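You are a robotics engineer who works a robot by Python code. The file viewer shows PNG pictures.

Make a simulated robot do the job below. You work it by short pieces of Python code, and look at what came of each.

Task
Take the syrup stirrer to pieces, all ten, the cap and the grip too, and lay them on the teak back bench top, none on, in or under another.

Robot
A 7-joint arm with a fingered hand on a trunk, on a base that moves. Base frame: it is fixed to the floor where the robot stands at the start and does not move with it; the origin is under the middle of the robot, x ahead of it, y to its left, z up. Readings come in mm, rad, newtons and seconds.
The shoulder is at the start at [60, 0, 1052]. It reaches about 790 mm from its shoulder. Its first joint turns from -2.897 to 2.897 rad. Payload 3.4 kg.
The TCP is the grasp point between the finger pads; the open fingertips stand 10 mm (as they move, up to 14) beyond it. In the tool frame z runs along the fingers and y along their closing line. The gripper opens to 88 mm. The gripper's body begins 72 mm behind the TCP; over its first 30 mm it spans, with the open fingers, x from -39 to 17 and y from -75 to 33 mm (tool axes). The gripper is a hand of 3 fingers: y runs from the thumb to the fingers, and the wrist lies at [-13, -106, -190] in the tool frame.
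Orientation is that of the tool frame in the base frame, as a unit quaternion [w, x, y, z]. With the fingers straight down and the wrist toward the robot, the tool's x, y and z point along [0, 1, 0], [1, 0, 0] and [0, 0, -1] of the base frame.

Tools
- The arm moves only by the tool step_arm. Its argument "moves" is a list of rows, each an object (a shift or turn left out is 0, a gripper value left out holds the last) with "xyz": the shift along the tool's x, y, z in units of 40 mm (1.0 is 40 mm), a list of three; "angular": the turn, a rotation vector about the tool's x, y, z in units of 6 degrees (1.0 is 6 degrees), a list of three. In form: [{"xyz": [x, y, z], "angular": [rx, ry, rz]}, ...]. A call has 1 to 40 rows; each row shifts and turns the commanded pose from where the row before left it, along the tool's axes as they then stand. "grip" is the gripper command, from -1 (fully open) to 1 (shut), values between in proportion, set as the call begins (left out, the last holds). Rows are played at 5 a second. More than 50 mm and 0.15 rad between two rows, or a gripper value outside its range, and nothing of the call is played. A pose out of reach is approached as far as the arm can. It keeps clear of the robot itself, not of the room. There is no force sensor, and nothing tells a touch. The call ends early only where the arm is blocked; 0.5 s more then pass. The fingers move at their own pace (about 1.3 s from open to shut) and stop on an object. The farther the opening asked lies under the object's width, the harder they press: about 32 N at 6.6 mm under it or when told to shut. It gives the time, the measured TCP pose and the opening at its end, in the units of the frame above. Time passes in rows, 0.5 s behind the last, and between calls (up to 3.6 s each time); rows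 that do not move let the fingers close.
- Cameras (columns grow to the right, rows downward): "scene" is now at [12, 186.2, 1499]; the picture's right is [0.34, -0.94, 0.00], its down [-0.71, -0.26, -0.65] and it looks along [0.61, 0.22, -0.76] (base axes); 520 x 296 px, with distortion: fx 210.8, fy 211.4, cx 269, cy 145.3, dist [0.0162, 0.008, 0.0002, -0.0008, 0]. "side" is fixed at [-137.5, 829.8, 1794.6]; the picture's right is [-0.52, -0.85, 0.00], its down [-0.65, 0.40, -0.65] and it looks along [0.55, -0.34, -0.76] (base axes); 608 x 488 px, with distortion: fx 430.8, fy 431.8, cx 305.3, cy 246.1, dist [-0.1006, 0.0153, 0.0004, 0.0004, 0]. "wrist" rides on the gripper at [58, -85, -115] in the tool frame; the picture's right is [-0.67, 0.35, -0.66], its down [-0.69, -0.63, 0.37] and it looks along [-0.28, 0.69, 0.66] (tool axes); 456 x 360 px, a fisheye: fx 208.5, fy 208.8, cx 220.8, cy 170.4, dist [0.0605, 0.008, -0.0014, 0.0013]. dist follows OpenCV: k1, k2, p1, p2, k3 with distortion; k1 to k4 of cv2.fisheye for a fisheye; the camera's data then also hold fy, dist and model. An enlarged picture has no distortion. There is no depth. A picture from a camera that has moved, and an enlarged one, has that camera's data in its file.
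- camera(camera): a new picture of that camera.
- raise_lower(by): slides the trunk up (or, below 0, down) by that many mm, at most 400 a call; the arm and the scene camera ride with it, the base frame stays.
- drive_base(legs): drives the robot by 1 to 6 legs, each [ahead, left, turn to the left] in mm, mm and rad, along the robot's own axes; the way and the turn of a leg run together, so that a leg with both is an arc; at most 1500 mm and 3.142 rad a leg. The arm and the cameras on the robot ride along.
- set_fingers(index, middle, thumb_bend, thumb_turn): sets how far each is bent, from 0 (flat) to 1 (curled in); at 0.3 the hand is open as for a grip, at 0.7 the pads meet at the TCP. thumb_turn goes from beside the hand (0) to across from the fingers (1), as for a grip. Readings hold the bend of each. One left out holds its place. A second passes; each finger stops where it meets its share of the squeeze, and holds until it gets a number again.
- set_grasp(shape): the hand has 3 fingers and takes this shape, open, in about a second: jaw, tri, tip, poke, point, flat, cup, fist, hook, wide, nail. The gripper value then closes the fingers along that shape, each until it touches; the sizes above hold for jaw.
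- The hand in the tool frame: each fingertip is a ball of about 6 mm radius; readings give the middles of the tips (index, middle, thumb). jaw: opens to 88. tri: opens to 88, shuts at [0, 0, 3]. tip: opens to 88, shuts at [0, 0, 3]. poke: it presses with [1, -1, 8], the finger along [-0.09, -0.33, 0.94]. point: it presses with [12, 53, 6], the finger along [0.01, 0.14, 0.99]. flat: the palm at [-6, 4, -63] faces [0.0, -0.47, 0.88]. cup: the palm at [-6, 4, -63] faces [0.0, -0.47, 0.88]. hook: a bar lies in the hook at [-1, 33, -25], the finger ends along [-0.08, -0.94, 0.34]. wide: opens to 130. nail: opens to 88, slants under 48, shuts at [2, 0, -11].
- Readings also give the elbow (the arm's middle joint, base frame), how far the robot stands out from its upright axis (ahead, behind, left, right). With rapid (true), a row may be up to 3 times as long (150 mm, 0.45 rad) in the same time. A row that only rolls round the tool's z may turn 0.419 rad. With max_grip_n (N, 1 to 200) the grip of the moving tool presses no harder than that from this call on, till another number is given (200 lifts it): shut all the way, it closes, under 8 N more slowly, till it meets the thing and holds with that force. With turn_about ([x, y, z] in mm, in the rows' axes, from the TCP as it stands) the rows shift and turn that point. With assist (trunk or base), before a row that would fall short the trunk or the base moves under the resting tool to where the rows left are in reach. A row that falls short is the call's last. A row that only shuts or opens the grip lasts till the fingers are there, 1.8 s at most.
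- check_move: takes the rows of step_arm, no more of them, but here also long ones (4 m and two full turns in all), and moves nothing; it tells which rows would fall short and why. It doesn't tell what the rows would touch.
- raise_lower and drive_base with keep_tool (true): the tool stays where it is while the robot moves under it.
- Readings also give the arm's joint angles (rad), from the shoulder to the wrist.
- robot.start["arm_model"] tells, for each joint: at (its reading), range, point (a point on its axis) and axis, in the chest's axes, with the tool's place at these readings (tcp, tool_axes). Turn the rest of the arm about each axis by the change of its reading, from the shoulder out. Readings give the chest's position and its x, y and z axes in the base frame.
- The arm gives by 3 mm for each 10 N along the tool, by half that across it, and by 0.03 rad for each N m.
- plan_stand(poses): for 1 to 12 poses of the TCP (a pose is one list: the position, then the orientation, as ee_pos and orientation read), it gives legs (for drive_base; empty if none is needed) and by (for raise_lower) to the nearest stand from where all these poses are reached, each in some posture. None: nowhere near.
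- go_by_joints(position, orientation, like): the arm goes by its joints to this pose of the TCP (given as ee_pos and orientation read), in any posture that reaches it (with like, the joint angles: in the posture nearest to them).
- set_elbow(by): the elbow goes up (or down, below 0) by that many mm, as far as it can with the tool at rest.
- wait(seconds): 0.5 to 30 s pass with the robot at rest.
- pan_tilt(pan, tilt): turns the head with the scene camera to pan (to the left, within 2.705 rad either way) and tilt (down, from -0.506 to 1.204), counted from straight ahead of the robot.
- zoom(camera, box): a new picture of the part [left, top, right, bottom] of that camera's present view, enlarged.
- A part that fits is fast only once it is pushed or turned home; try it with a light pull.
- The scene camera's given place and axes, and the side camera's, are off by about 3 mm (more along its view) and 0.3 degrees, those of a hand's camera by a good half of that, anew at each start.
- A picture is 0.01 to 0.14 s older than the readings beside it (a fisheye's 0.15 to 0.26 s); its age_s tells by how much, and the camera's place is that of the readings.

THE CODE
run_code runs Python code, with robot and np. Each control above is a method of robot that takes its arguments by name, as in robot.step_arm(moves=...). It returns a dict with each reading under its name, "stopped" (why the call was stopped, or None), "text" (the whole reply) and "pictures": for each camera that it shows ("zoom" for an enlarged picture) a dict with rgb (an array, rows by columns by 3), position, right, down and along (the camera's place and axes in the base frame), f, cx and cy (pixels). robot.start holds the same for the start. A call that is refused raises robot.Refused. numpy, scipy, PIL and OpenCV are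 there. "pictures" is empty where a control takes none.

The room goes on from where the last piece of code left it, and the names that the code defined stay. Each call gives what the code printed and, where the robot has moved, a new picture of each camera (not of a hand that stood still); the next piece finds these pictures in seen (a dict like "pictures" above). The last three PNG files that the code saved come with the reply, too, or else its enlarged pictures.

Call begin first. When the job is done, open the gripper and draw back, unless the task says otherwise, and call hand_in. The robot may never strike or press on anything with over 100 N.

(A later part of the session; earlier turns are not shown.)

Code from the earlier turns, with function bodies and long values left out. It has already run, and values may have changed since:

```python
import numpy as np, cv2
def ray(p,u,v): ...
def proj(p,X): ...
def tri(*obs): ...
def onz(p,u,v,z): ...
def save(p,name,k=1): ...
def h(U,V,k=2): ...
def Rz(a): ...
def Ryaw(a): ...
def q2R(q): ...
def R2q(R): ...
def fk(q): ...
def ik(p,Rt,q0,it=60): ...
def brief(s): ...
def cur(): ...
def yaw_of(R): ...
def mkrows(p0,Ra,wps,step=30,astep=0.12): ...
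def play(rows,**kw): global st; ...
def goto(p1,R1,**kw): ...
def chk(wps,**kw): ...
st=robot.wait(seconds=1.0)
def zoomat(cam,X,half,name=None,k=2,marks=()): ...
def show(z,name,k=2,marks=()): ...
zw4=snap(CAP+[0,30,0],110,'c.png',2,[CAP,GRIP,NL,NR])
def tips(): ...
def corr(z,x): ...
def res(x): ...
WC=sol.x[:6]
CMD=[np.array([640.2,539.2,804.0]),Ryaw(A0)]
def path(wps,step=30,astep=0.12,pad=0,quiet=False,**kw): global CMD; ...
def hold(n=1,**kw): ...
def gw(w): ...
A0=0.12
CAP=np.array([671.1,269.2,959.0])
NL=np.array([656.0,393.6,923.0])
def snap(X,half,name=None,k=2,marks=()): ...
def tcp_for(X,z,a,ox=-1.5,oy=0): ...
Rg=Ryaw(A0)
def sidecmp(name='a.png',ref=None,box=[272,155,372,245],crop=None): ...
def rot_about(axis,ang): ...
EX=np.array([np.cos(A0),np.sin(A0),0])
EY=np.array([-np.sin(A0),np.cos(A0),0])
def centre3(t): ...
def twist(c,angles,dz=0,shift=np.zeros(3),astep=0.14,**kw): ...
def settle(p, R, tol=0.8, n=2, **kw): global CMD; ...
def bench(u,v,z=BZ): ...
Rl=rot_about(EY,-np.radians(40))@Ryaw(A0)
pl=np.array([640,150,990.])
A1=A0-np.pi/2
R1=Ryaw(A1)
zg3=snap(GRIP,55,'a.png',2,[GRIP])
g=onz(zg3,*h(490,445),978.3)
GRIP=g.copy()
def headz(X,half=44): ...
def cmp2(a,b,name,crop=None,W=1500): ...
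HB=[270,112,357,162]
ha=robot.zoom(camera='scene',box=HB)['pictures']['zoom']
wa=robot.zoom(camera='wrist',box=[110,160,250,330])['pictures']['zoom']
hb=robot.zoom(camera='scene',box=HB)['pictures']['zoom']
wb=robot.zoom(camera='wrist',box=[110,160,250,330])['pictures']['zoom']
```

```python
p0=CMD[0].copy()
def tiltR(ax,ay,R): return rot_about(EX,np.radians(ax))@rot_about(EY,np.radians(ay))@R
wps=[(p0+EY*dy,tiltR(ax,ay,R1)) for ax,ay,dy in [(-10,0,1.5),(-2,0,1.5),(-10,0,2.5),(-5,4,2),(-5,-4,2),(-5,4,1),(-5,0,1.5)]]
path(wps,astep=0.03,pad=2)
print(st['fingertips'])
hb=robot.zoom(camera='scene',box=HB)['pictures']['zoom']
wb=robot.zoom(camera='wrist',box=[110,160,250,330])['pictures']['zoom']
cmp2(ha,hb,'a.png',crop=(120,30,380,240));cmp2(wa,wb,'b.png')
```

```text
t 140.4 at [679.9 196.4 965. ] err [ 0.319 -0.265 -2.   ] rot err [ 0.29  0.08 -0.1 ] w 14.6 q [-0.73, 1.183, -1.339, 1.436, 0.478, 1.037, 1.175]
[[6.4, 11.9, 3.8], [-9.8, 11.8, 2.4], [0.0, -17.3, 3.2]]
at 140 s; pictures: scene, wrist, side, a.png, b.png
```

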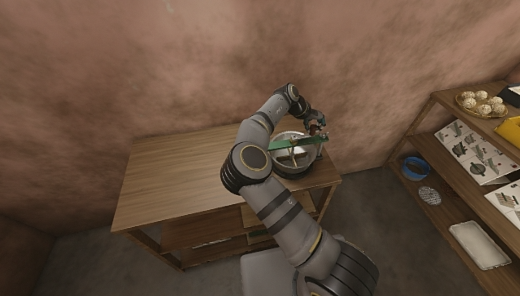

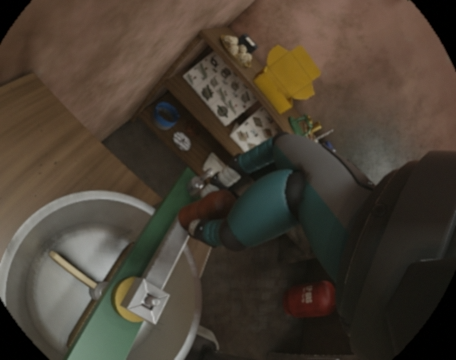

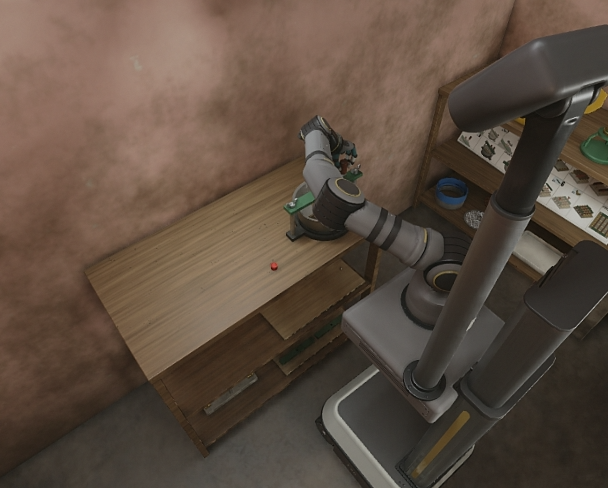

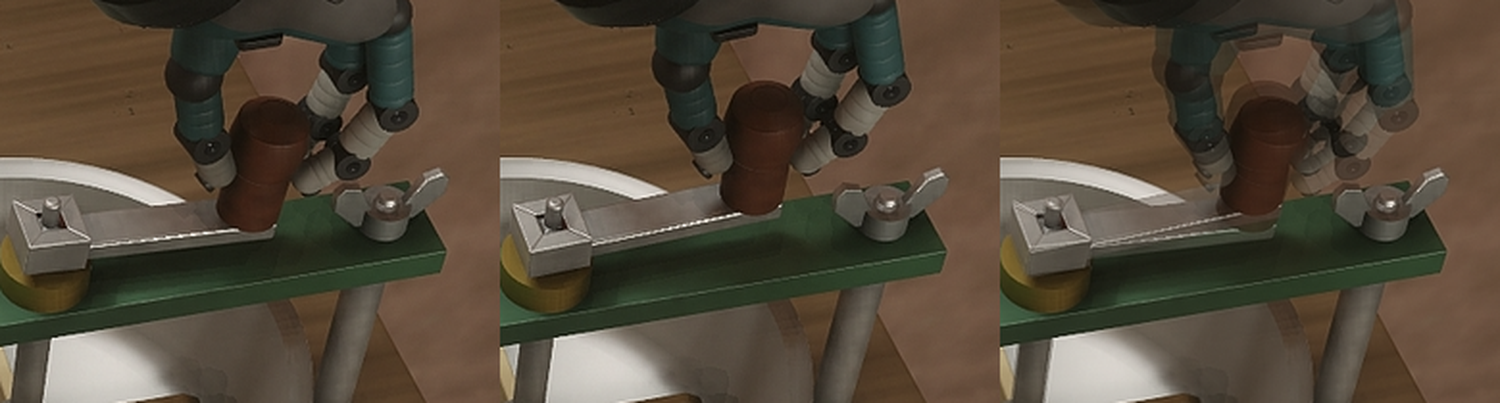

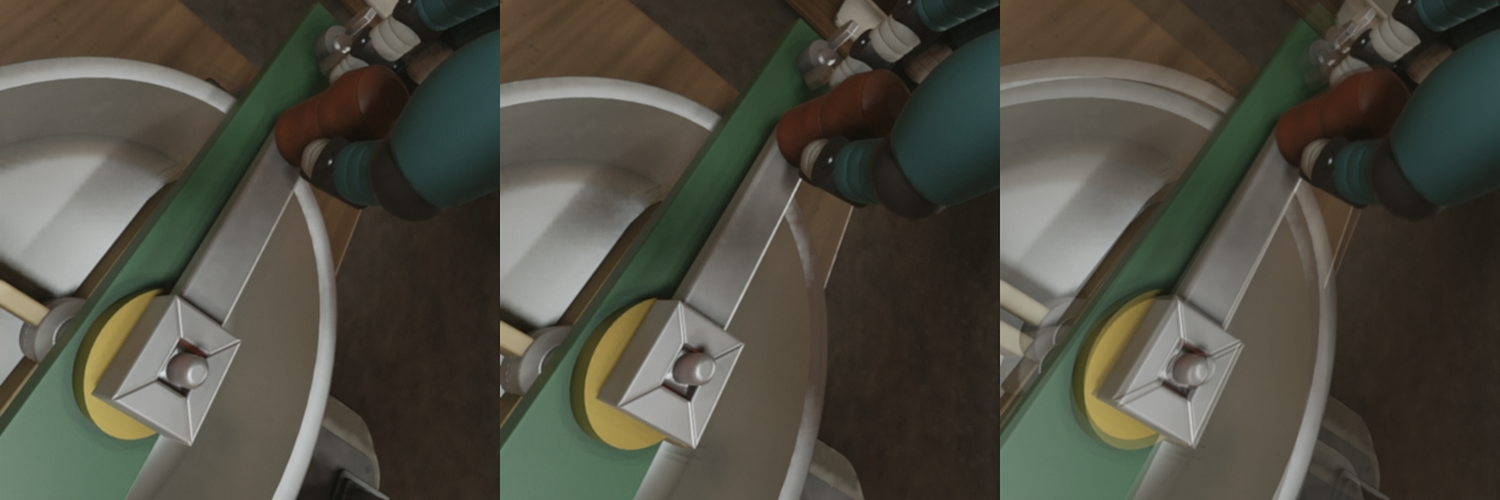

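```python
goto(tcp_for(GRIP+EY*0.5,961,A1,ox=-1.0),R1,step=1.5,astep=0.03,pad=1)
hold(1,grip=gw(40));
goto(tcp_for(GRIP+EY*0.5,962,A1,ox=-1.0),R1,step=1.5,pad=1)
hold(1,grip=1,max_grip_n=20);hold(2)
c,rad=centre3(st['fingertips']);print(c,rad)
def enh(a):
    g=a.astype(float);b=cv2.GaussianBlur(g,(0,0),14);s=cv2.GaussianBlur(g,(0,0),1.3)
    return np.clip(128+(s-b)/(b+8)*900,0,255).astype(np.uint8)
L=[]
WB=[170,175,246,235]
L.append(robot.zoom(camera='wrist',box=WB)['pictures']['zoom']['rgb'])
for i in range(2):
    twist(c,[0.35],astep=0.06,pad=2);print(st['fingertips'])
    L.append(robot.zoom(camera='wrist',box=WB)['pictures']['zoom']['rgb'])
save(np.vstack([np.hstack([np.clip(a.astype(float)*1.8,0,255).astype(np.uint8) for a in L]),np.hstack([enh(a) for a in L])]),'a.png',1.1)
```

```text
t 141.8 at [679.5 194.5 959.6] err [-0.231 -0.924 -1.4  ] rot err [ 0.11  0.12 -0.22] w 15.9 q [-0.688, 1.164, -1.321, 1.431, 0.55, 1.047, 1.11]
t 143.4 at [678.  195.4 958.2] err [-1.731 -0.024 -2.8  ] w 37.3 tips [[5.1, 26.3, 4.3], [-8.8, 25.3, 4.3], [-0.8, -27.1, 3.3]] None
t 144.4 at [680.  195.9 961.7] err [ 0.269  0.476 -0.3  ] rot err [ 0.34  0.02 -0.22] w 37.3 q [-0.684, 1.161, -1.321, 1.424, 0.55, 1.052, 1.11]
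t 146.3 at [679.6 196.1 960.6] err [-0.131  0.676 -1.4  ] w 8.2 tips [[4.5, 2.1, 1.6], [-9.0, 8.0, 1.7], [0.7, -4.3, 0.1]] None
t 147.4 at [680.1 195.7 961.2] err [ 0.369  0.276 -0.8  ] w 0.0 tips [[4.9, 4.2, 4.1], [-8.9, 3.3, 4.3], [-1.0, -6.0, 3.1]] None
[-1.84   1.292] 7.340269539711007
t 149.7 at [678.6 194.7 960.8] err [-0.514 -1.207 -1.2  ] rot err [ 0.06  0.25 -0.11] w 0.0 q [-0.74, 0.997, -1.25, 1.627, 0.539, 0.745, 0.754]
[[5.4, -1.7, 1.6], [-9.5, 3.1, 3.4], [-3.3, 2.1, -0.3]]
t 152.0 at [678.  196.7 959.9] err [-0.369  0.552 -2.1  ] rot err [ 0.21  0.09 -0.21] w 0.0 q [-0.672, 0.761, -1.091, 1.77, 0.525, 0.475, 0.347]
[[3.3, -5.4, 1.5], [-10.8, 3.3, 4.5], [-3.3, 4.0, -1.0]]
at 152 s; pictures: scene, wrist, side, a.png
```

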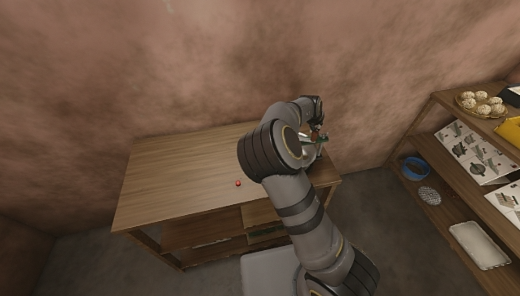

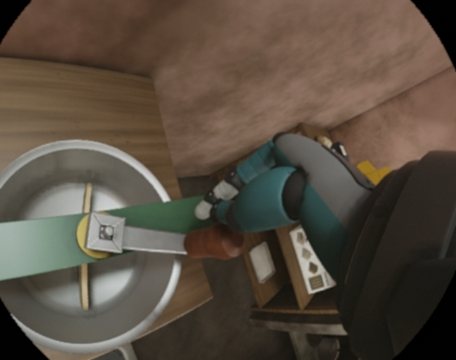

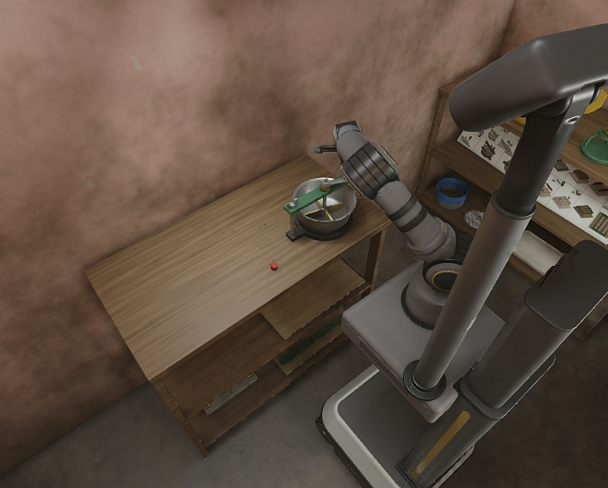

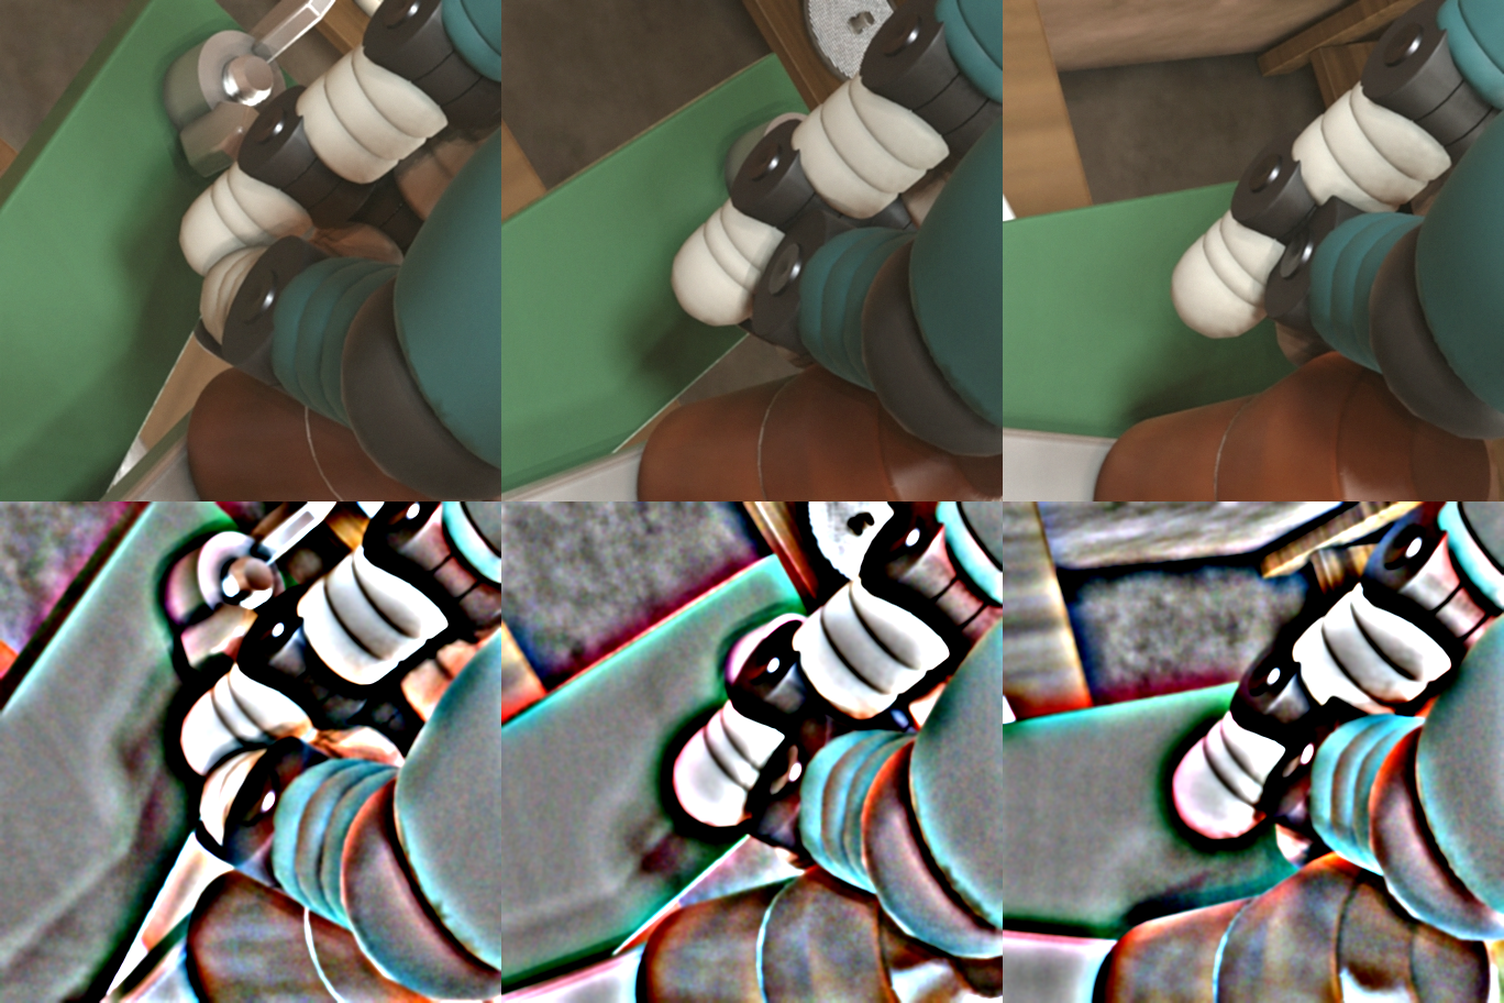

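```python
Rc=CMD[1]
path([(CMD[0]+Rc@np.array([5,0,0]),Rc,3),(CMD[0]+Rc@np.array([5,0,0])+[0,0,50],Rc,10)],pad=1)
hold(1,grip=gw(55))
goto([665,185,1010],Rg,pad=3)
zg4=snap(GRIP+[-15,20,-20],70,'a.png',2,[GRIP,CAP])
z=sidecmp('b.png')
```

```text
t 154.7 at [ 680.8  199.5 1011.2] err [-0.98  -0.304 -0.8  ] rot err [ 0.32  0.14 -0.21] w 0.0 q [-0.728, 0.703, -1.189, 1.703, 0.457, 0.607, 0.377]
t 155.9 at [ 680.8  199.5 1011.1] err [-0.98  -0.304 -0.9  ] w 54.9 tips [[5.1, 33.7, 3.2], [-9.2, 32.7, 3.2], [-0.1, -35.1, 3.3]] None
t 158.2 at [ 664.3  185.4 1009.1] err [-0.7  0.4 -0.9] rot err [ 0.3   0.34 -0.23] w 55.0 q [-0.017, 0.365, -0.515, 1.778, 0.841, 0.593, -1.033]
at 158 s; pictures: scene, wrist, side, a.png, b.png
```

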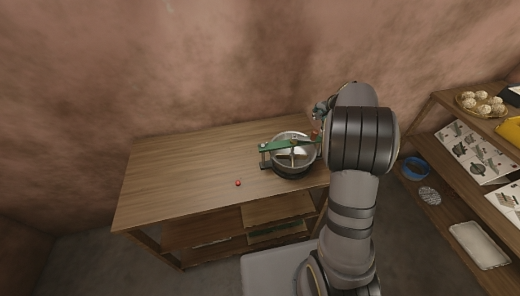

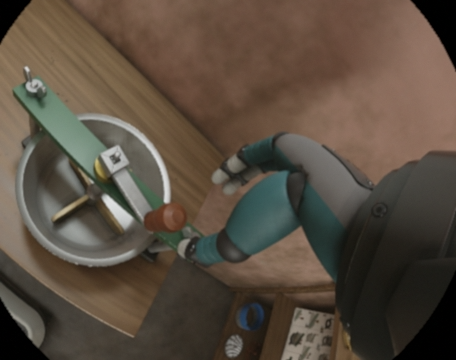

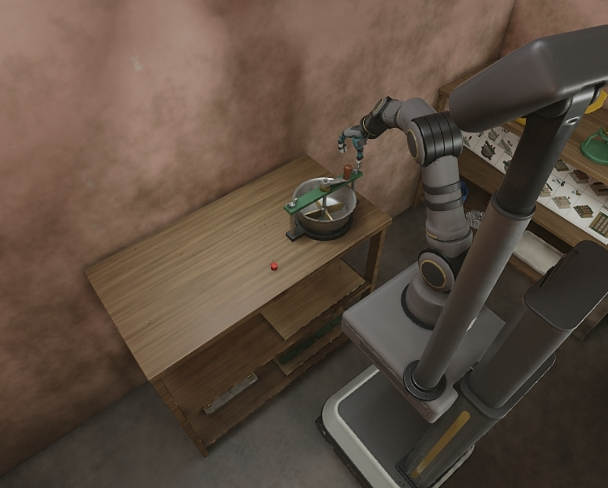

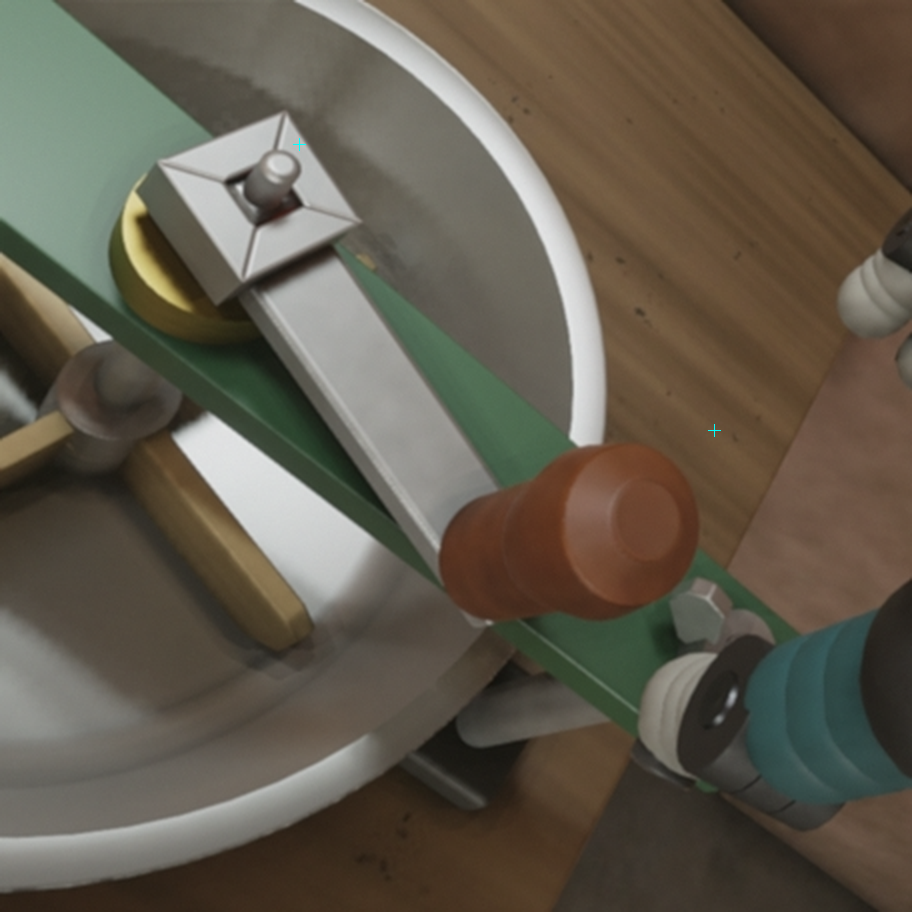

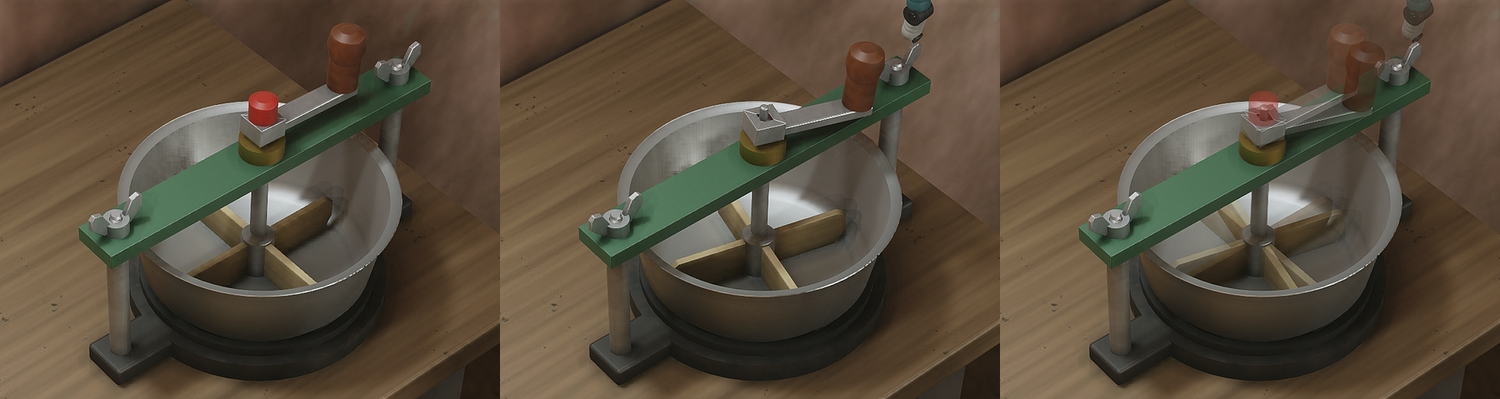

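```python
path([(np.r_[NL[:2],1010],Rg),(tcp_for(NL,950,A0),Rg,15)],pad=3,grip=gw(42))
zn1=snap(NL,45,'a.png',2,[NL,NL-[0,0,11.5]])
print(st['fingertips'])
```

```text
t 161.3 at [655.5 394.9 949.6] err [-0.32  -0.189 -0.4  ] rot err [ 0.14  0.33 -0.23] w 40.7 q [-0.536, 0.414, -0.473, 1.925, 0.471, 0.223, -0.278]
[[6.1, 25.7, 4.7], [-9.0, 26.9, 3.3], [-0.6, -26.8, 1.8]]
at 161 s; pictures: scene, wrist, side, a.png
```

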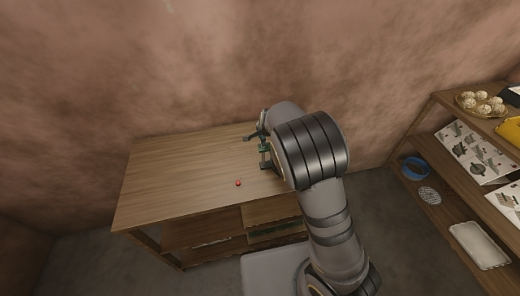

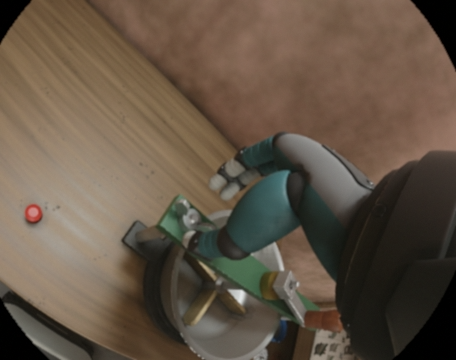

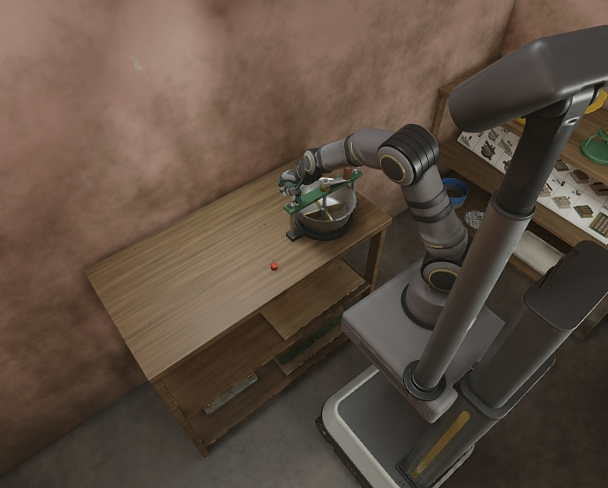

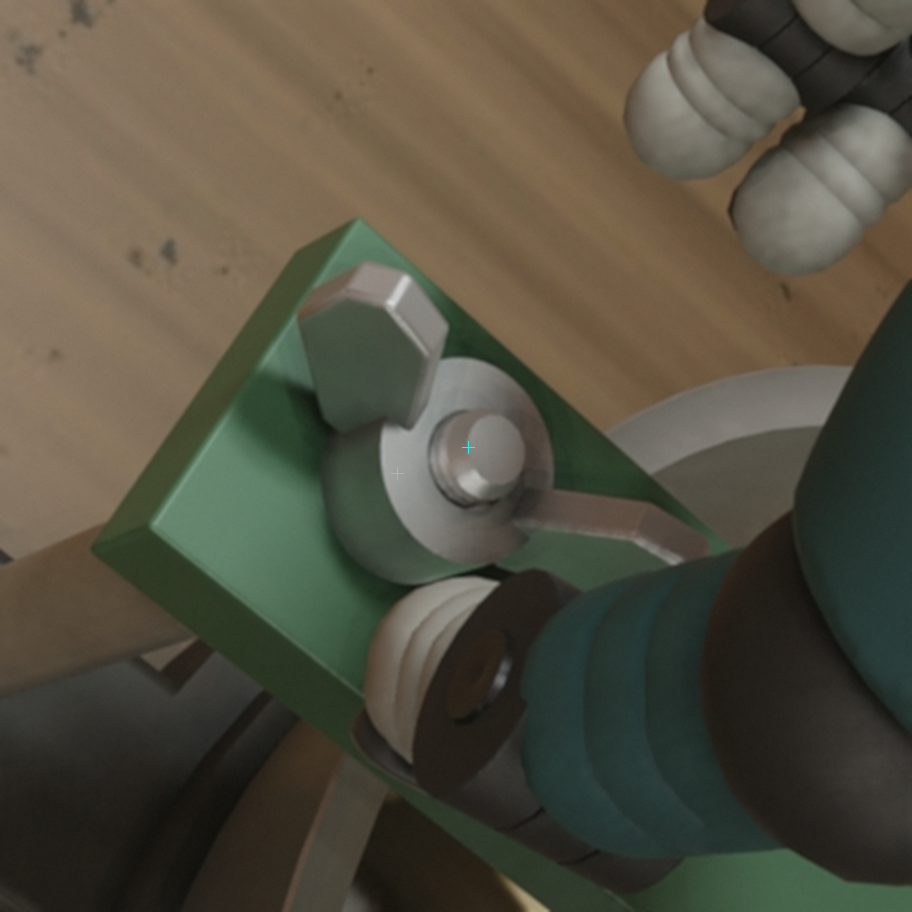

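```python
zw4c=corr(zw4,WC)
for n,a,b in [('stud',(497,450),(213,205)),('brFL',(153,528),(115,227)),('brBL',(359,219),(195,150)),('foot',None,None)]:
    if a: print(n,tri((zn1,*h(*a)),(zw4c,*h(*b))))
print(onz(zn1,*h(497,450),924.5),onz(zn1,*h(467,461),921.5),onz(zn1,*h(153,528),911.5),onz(zn1,*h(359,219),911.5))
```

```text
stud (array([656.015, 392.703, 926.442]), [0.3, 0.3])
brFL (array([636.283, 407.252, 911.074]), [0.2, 0.2])
brBL (array([671.996, 411.701, 910.359]), [0.2, 0.2])
[656.955 391.851 924.5  ] [655.915 392.429 921.5  ] [636.295 407.454 911.5  ] [671.363 412.027 911.5  ]
at 161 s; pictures: none, as the robot has not moved
```

```python
NL=np.array([656.0,392.5,925.0])
goto(tcp_for(NL,932,A0,ox=-1),Rg,step=8,pad=1)
goto(tcp_for(NL,922.5,A0,ox=-1),Rg,step=3,pad=2)
hold(1,grip=1,max_grip_n=8);hold(2)
print(centre3(st['fingertips']))
wa=robot.zoom(camera='wrist',box=[160,165,250,255])['pictures']['zoom']
SB=[262,175,332,235]
sa=robot.zoom(camera='side',box=SB)['pictures']['zoom']
goto(CMD[0]+[0,0,4],Rg,step=1.5,pad=2)
print(st['fingertips'])
wb=robot.zoom(camera='wrist',box=[160,165,250,255])['pictures']['zoom']
sb=robot.zoom(camera='side',box=SB)['pictures']['zoom']
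cmp2(wa,wb,'a.png');cmp2(sa,sb,'b.png',crop=(150,100,400,400))
```

```text
t 162.4 at [655.8 394.6 932. ] err [-0.08   1.107  0.   ] rot err [ 0.14  0.33 -0.23] w 40.7 q [-0.471, 0.443, -0.403, 1.934, 0.504, 0.176, -0.318]
t 163.6 at [657.1 393.6 921.7] err [ 1.22   0.107 -0.8  ] rot err [ 0.14  0.33 -0.23] w 40.7 q [-0.428, 0.464, -0.354, 1.936, 0.52, 0.147, -0.34]
t 165.9 at [657.  393.6 921.8] err [ 1.12   0.107 -0.7  ] w 12.0 tips [[4.5, 10.9, 3.6], [-9.7, 10.7, 4.0], [0.2, -12.7, 1.6]] None
t 166.4 at [657.1 393.5 921.8] err [ 1.22   0.007 -0.7  ] w 11.3 tips [[4.5, 10.9, 3.6], [-9.7, 10.7, 4.0], [0.2, -13.3, 2.6]] None
(array([-2.443, -0.348]), np.float64(13.218565199856606))
t 167.6 at [655.  394.6 924.5] err [-0.88   1.107 -2.   ] rot err [ 0.14  0.33 -0.23] w 10.0 q [-0.44, 0.459, -0.368, 1.936, 0.515, 0.152, -0.333]
[[4.5, 10.9, 3.6], [-9.7, 10.7, 4.0], [0.5, -12.1, 2.8]]
at 168 s; pictures: scene, wrist, side, a.png, b.png
```

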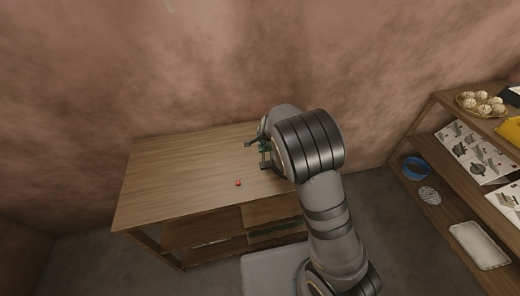

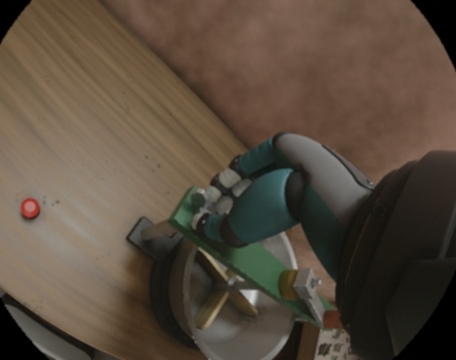

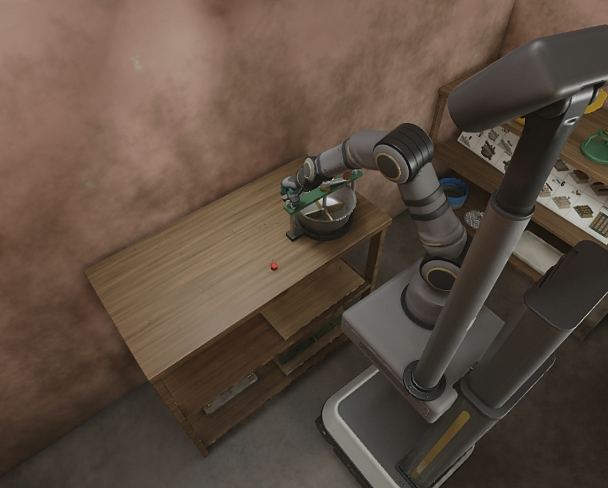

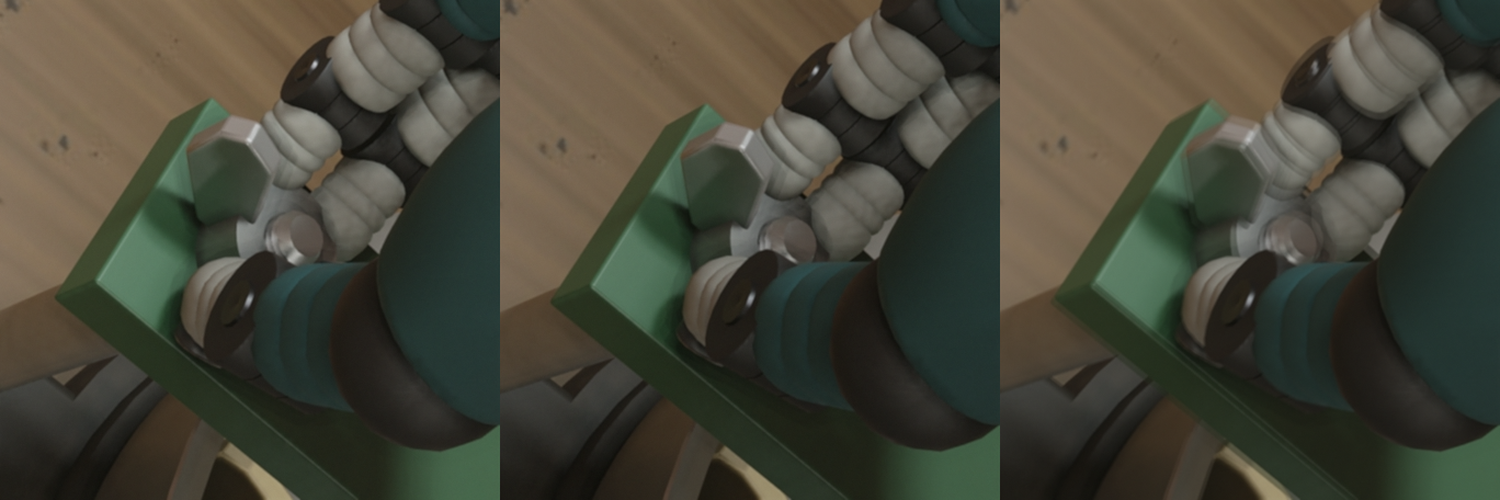

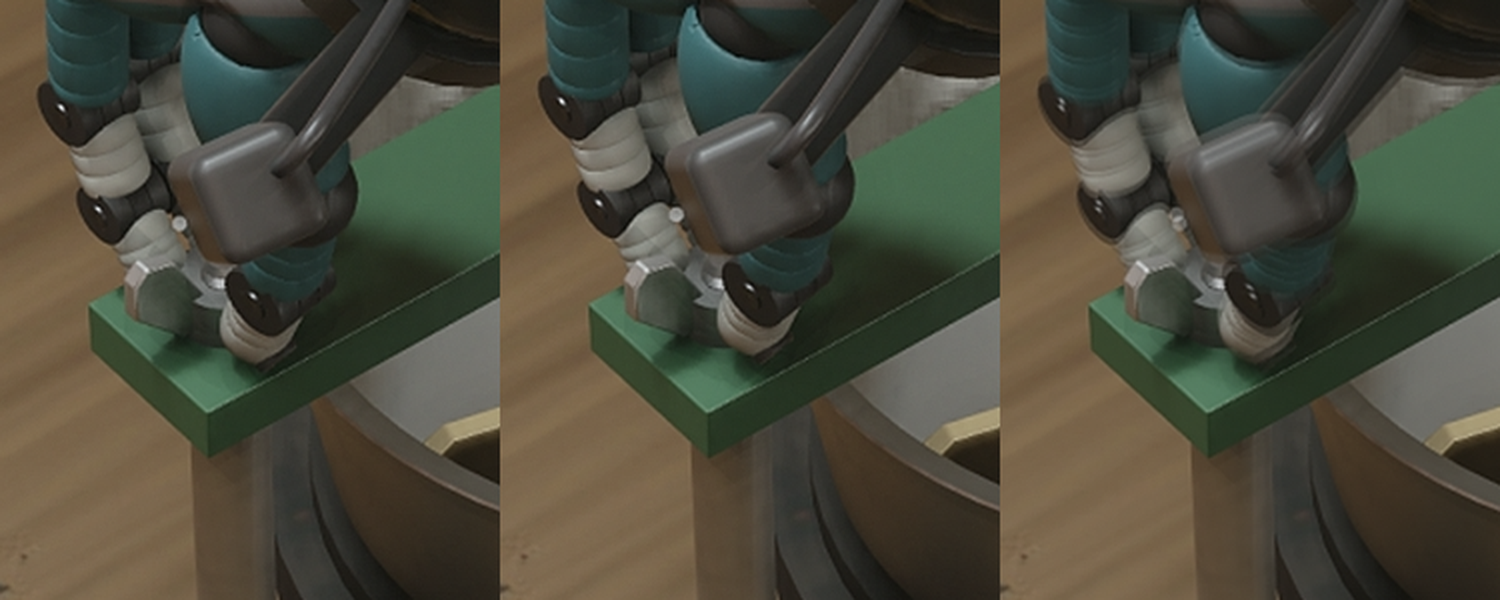

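```python
hold(1,grip=gw(30))
goto(tcp_for(NL,922.5,A0,ox=-1.5),Rg,step=3,pad=1)
hold(1,grip=1,max_grip_n=14);hold(2)
c,rad=centre3(st['fingertips']);print(c,rad)
cN=np.array([-1.5,0])
chk([(CMD[0],Ryaw(A0+1.6))])
wa=robot.zoom(camera='wrist',box=[160,165,250,255])['pictures']['zoom']
twist(cN,[0.52],astep=0.05,pad=2)
print(st['fingertips'])
wb=robot.zoom(camera='wrist',box=[160,165,250,255])['pictures']['zoom']
sb=robot.zoom(camera='side',box=SB)['pictures']['zoom']
cmp2(wa,wb,'a.png');cmp2(sa,sb,'b.png',crop=(150,100,400,400))
```

```text
t 169.0 at [655.1 394.5 926.5] err [-0.78   1.007  0.   ] w 29.1 tips [[4.8, 21.5, 2.9], [-10.4, 20.2, 2.7], [-0.3, -22.4, 2.5]] None
t 169.8 at [656.7 393.1 922. ] err [ 0.88  -0.889 -0.5  ] rot err [ 0.14  0.33 -0.23] w 29.2 q [-0.429, 0.463, -0.354, 1.939, 0.518, 0.143, -0.339]
t 171.7 at [653.3 396.5 922.1] err [-2.52   2.511 -0.4  ] w 13.8 tips [[5.4, 8.1, 2.2], [-9.9, 15.1, 1.7], [-0.2, -8.7, 1.7]] None
t 172.3 at [653.4 396.3 922.4] err [-2.42   2.311 -0.1  ] w 11.8 tips [[6.3, 7.4, 3.1], [-10.3, 14.2, 2.1], [1.5, -9.2, 1.7]] None
[-5.66   1.864] 13.179242064021434
every row is in reach
fingertips at the last pose, as now bent (base frame): [[651.0, 399.0, 919.0], [665.0, 407.0, 920.0], [658.0, 383.0, 920.0]]
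t 175.1 at [652.8 395.1 923.1] err [-2.304  1.397  0.6  ] rot err [ 0.15  0.31 -0.06] w 11.3 q [0.316, 0.517, 0.358, 1.861, 0.606, 0.298, -1.121]
[[5.0, 7.1, 3.5], [-9.1, 14.4, 1.8], [1.5, -9.2, 1.7]]
at 175 s; pictures: scene, wrist, side, a.png, b.png
```

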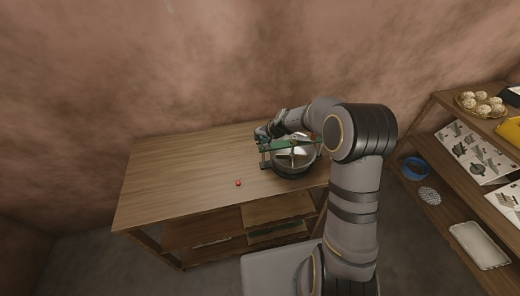

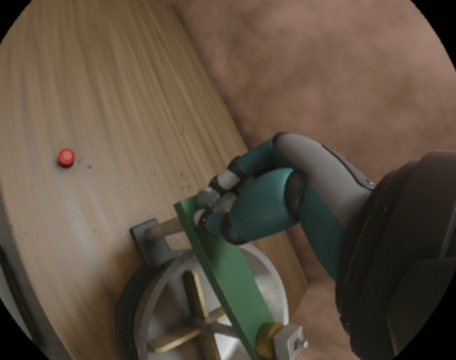

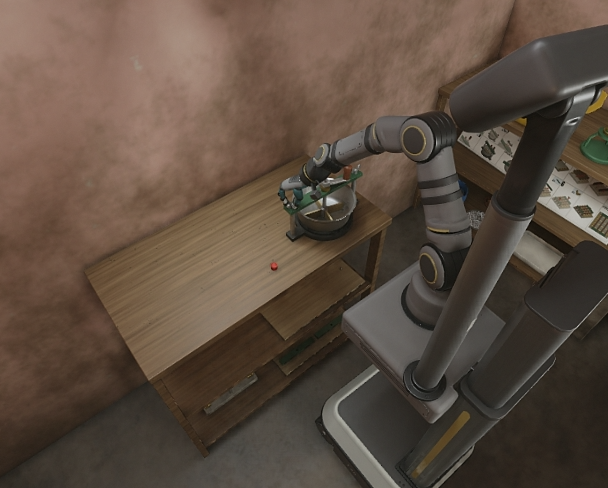

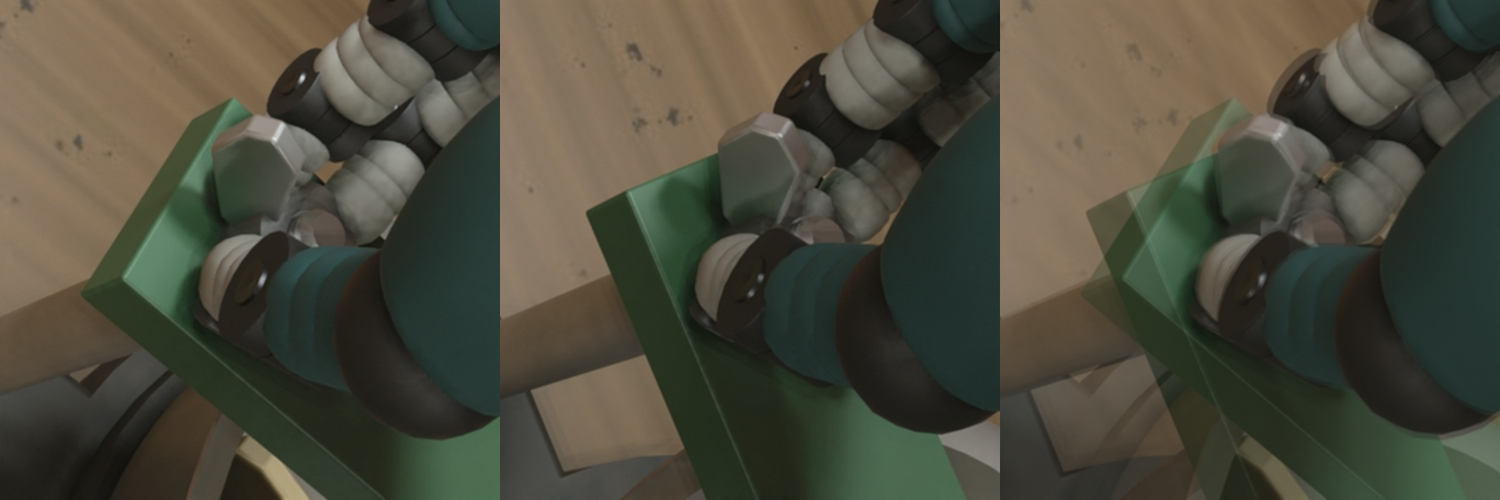

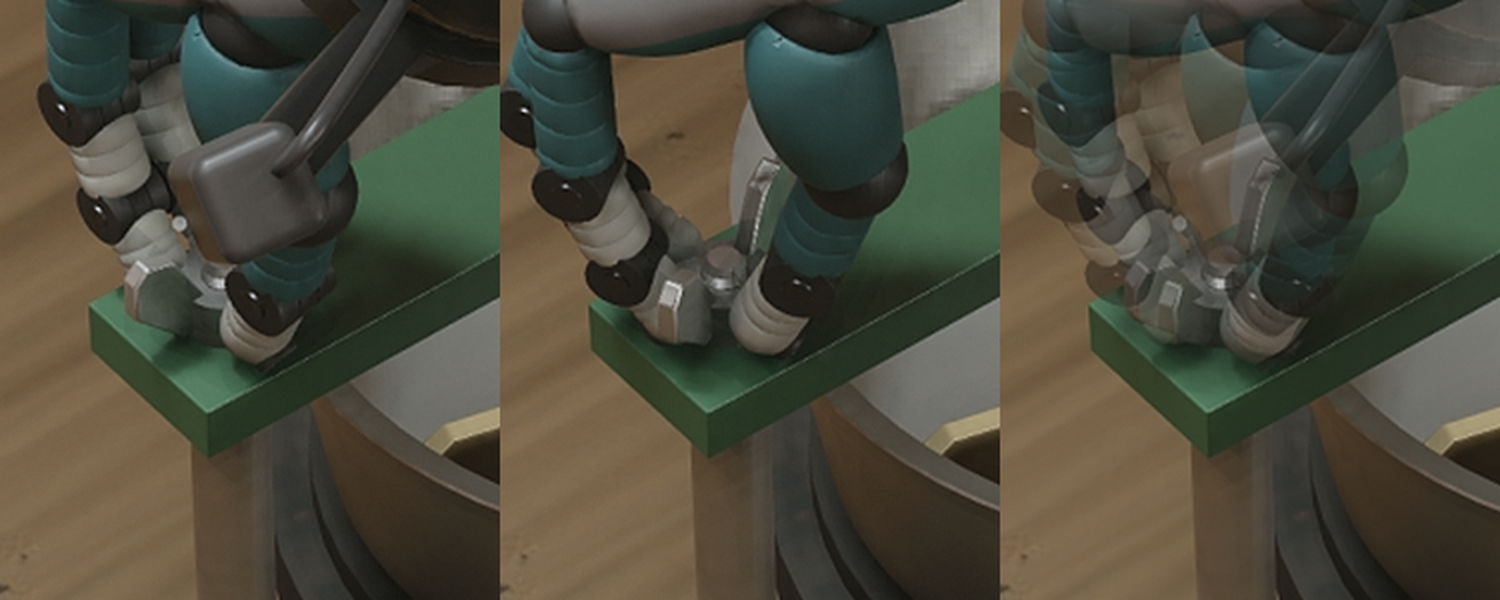

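```python
hold(1,grip=gw(30))
hold(1,grip=1,max_grip_n=7);hold(2)
print(centre3(st['fingertips']))
twist(cN,[1.05],astep=0.07,pad=2)
print(st['fingertips'],st['text'].split('\n')[8:10])
wa=robot.zoom(camera='wrist',box=[160,165,250,255])['pictures']['zoom']
sa2=robot.zoom(camera='side',box=SB)['pictures']['zoom']
goto(CMD[0]+[0,0,3],CMD[1],step=1.5,pad=2)
print(st['fingertips'])
wb=robot.zoom(camera='wrist',box=[160,165,250,255])['pictures']['zoom']
sb=robot.zoom(camera='side',box=SB)['pictures']['zoom']
cmp2(wa,wb,'a.png');cmp2(sa2,sb,'b.png',crop=(150,100,400,400))
```

```text
t 176.7 at [655.3 392.3 922.2] err [ 0.196 -1.403 -0.3  ] w 29.9 tips [[5.1, 21.2, 3.1], [-9.3, 19.8, 3.5], [0.0, -21.8, 3.3]] None
t 178.3 at [653.7 395.4 922.8] err [-1.404  1.697  0.3  ] w 14.1 tips [[5.0, 9.7, 3.2], [-9.0, 15.8, 2.5], [-0.5, -11.1, 2.5]] None
t 178.9 at [653.6 395.4 922.8] err [-1.504  1.697  0.3  ] w 14.0 tips [[5.0, 9.7, 3.2], [-9.0, 15.8, 2.5], [-0.5, -11.1, 2.5]] None
(array([-6.816,  1.697]), np.float64(14.27090999730008))
t 182.5 at [652.5 391.  922.1] err [-2.011 -1.322 -0.4  ] rot err [ 0.09  0.46 -0.29] w 13.6 q [0.424, 0.892, 0.517, 1.29, 0.281, 1.108, -1.784]
[[5.0, 7.9, 3.2], [-9.0, 15.8, 2.5], [1.1, -9.7, 1.4]] ['elbow: [394.7, 230.4, 1232.9]', "joints allow a turn about the tool's z of: [4.014, -0.873]"]
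t 183.3 at [652.  390.6 922.7] err [-2.511 -1.722 -2.8  ] rot err [ 0.09  0.35 -0.06] w 13.6 q [0.426, 0.89, 0.518, 1.288, 0.279, 1.112, -1.784]
[[5.0, 7.9, 3.2], [-9.0, 15.8, 2.5], [1.1, -9.7, 1.4]]
at 183 s; pictures: scene, wrist, side, a.png, b.png
```

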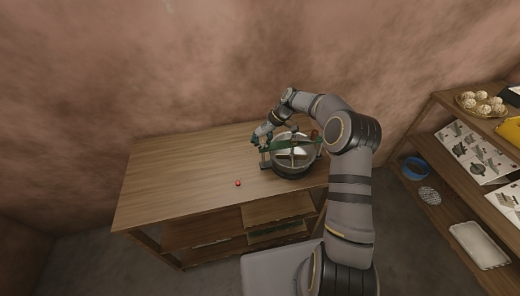

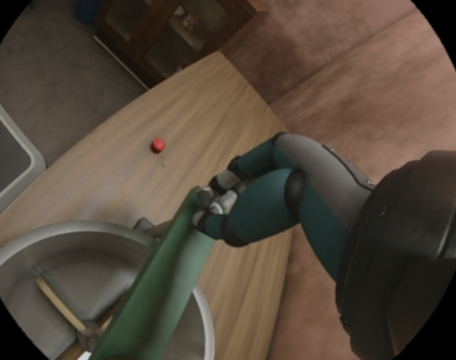

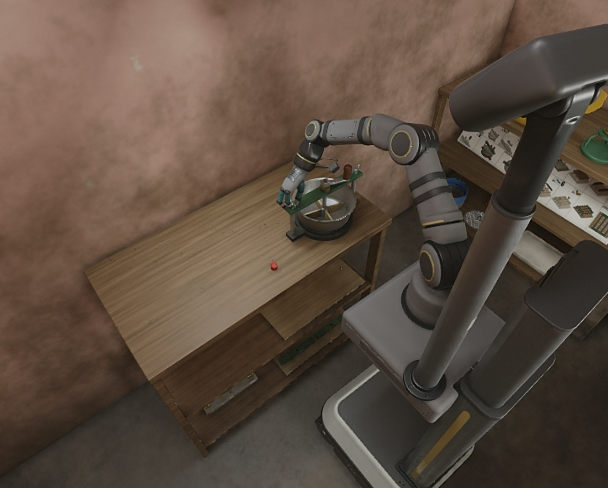

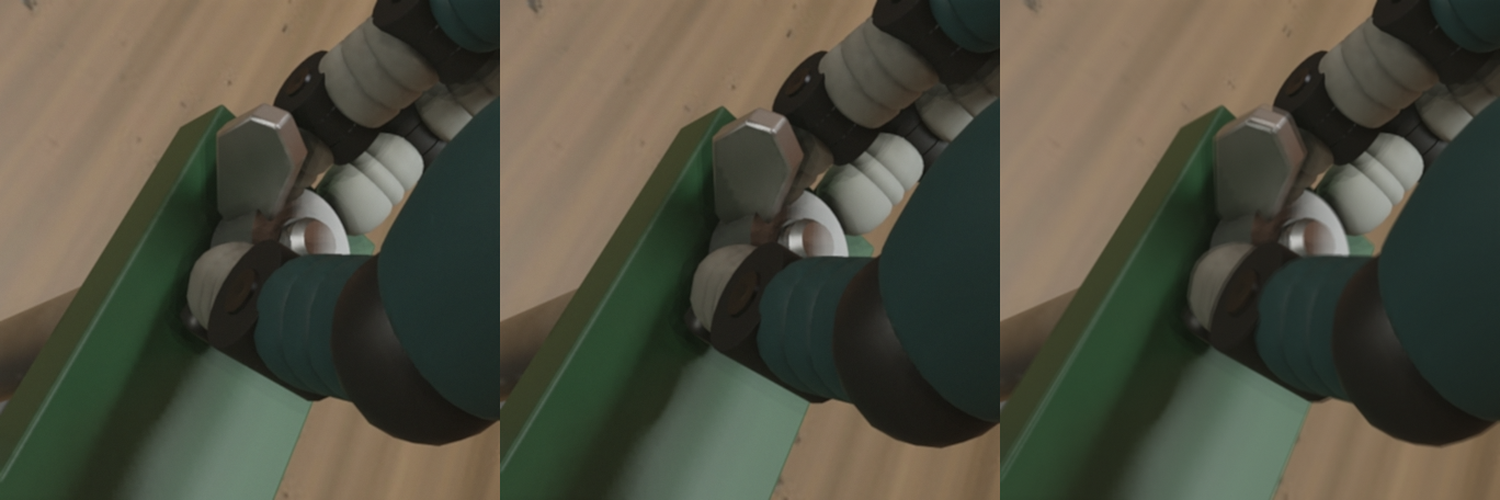

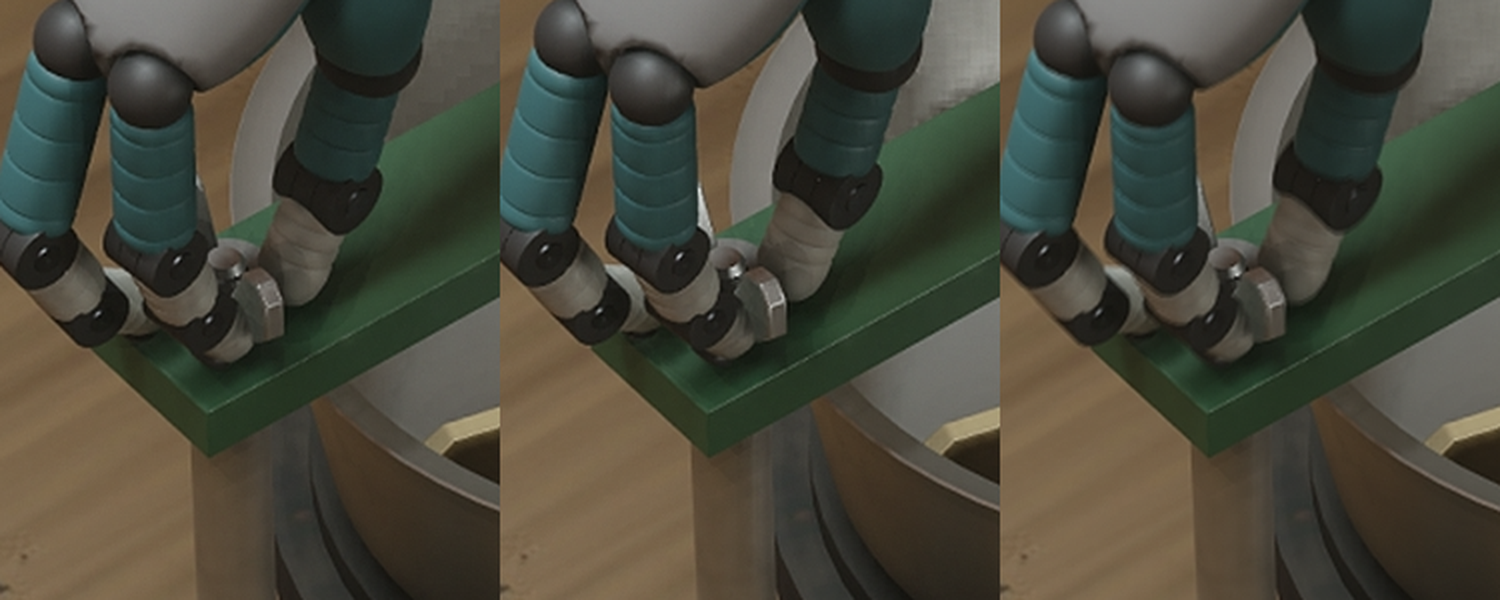

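```python
NL=np.array([656.8,392.2,925.0])
goto(CMD[0]-[0,0,3],CMD[1],step=3,quiet=True)
hold(1,grip=gw(36))
goto(CMD[0]+[0,0,28],CMD[1],step=10,quiet=True)
def yawpath(X,z,a0,a1,ox=-2,oy=0,astep=0.14,z1=None):
    n=max(1,int(np.ceil(abs(a1-a0)/astep)))
    z1=z if z1 is None else z1
    return [(tcp_for(X,z+(z1-z)*i/n,a0+(a1-a0)*i/n,ox,oy),Ryaw(a0+(a1-a0)*i/n)) for i in range(1,n+1)]
path(yawpath(NL,950,A0+1.57,A0),astep=0.149,pad=2)
zn2=snap(NL,45,'a.png',1.5,[NL,NL-[0,0,13.5]])
path(yawpath(NL,950,A0,A0-1.57),astep=0.149,pad=2)
zn3=snap(NL,45,'b.png',1.5,[NL,NL-[0,0,13.5]])
```

```text
t 185.5 at [655.4 391.5 922.7] err [ 0.889 -0.822  0.2  ] w 37.8 tips [[6.1, 24.2, 3.0], [-8.6, 24.0, 3.1], [-0.5, -24.3, 1.8]] None
t 189.7 at [655.3 394.3 949.7] err [-1.261  0.114 -0.3  ] rot err [ 0.16  0.01 -0.07] w 37.2 q [-0.435, 0.398, -0.356, 1.93, 0.295, 0.199, -0.133]
t 193.6 at [657.7 393.  948.3] err [-1.085  0.559 -1.7  ] rot err [0.34 0.14 0.07] w 37.2 q [-0.97, 1.154, -1.199, 1.262, 0.398, 1.311, 1.546]
at 194 s; pictures: scene, wrist, side, a.png, b.png
```

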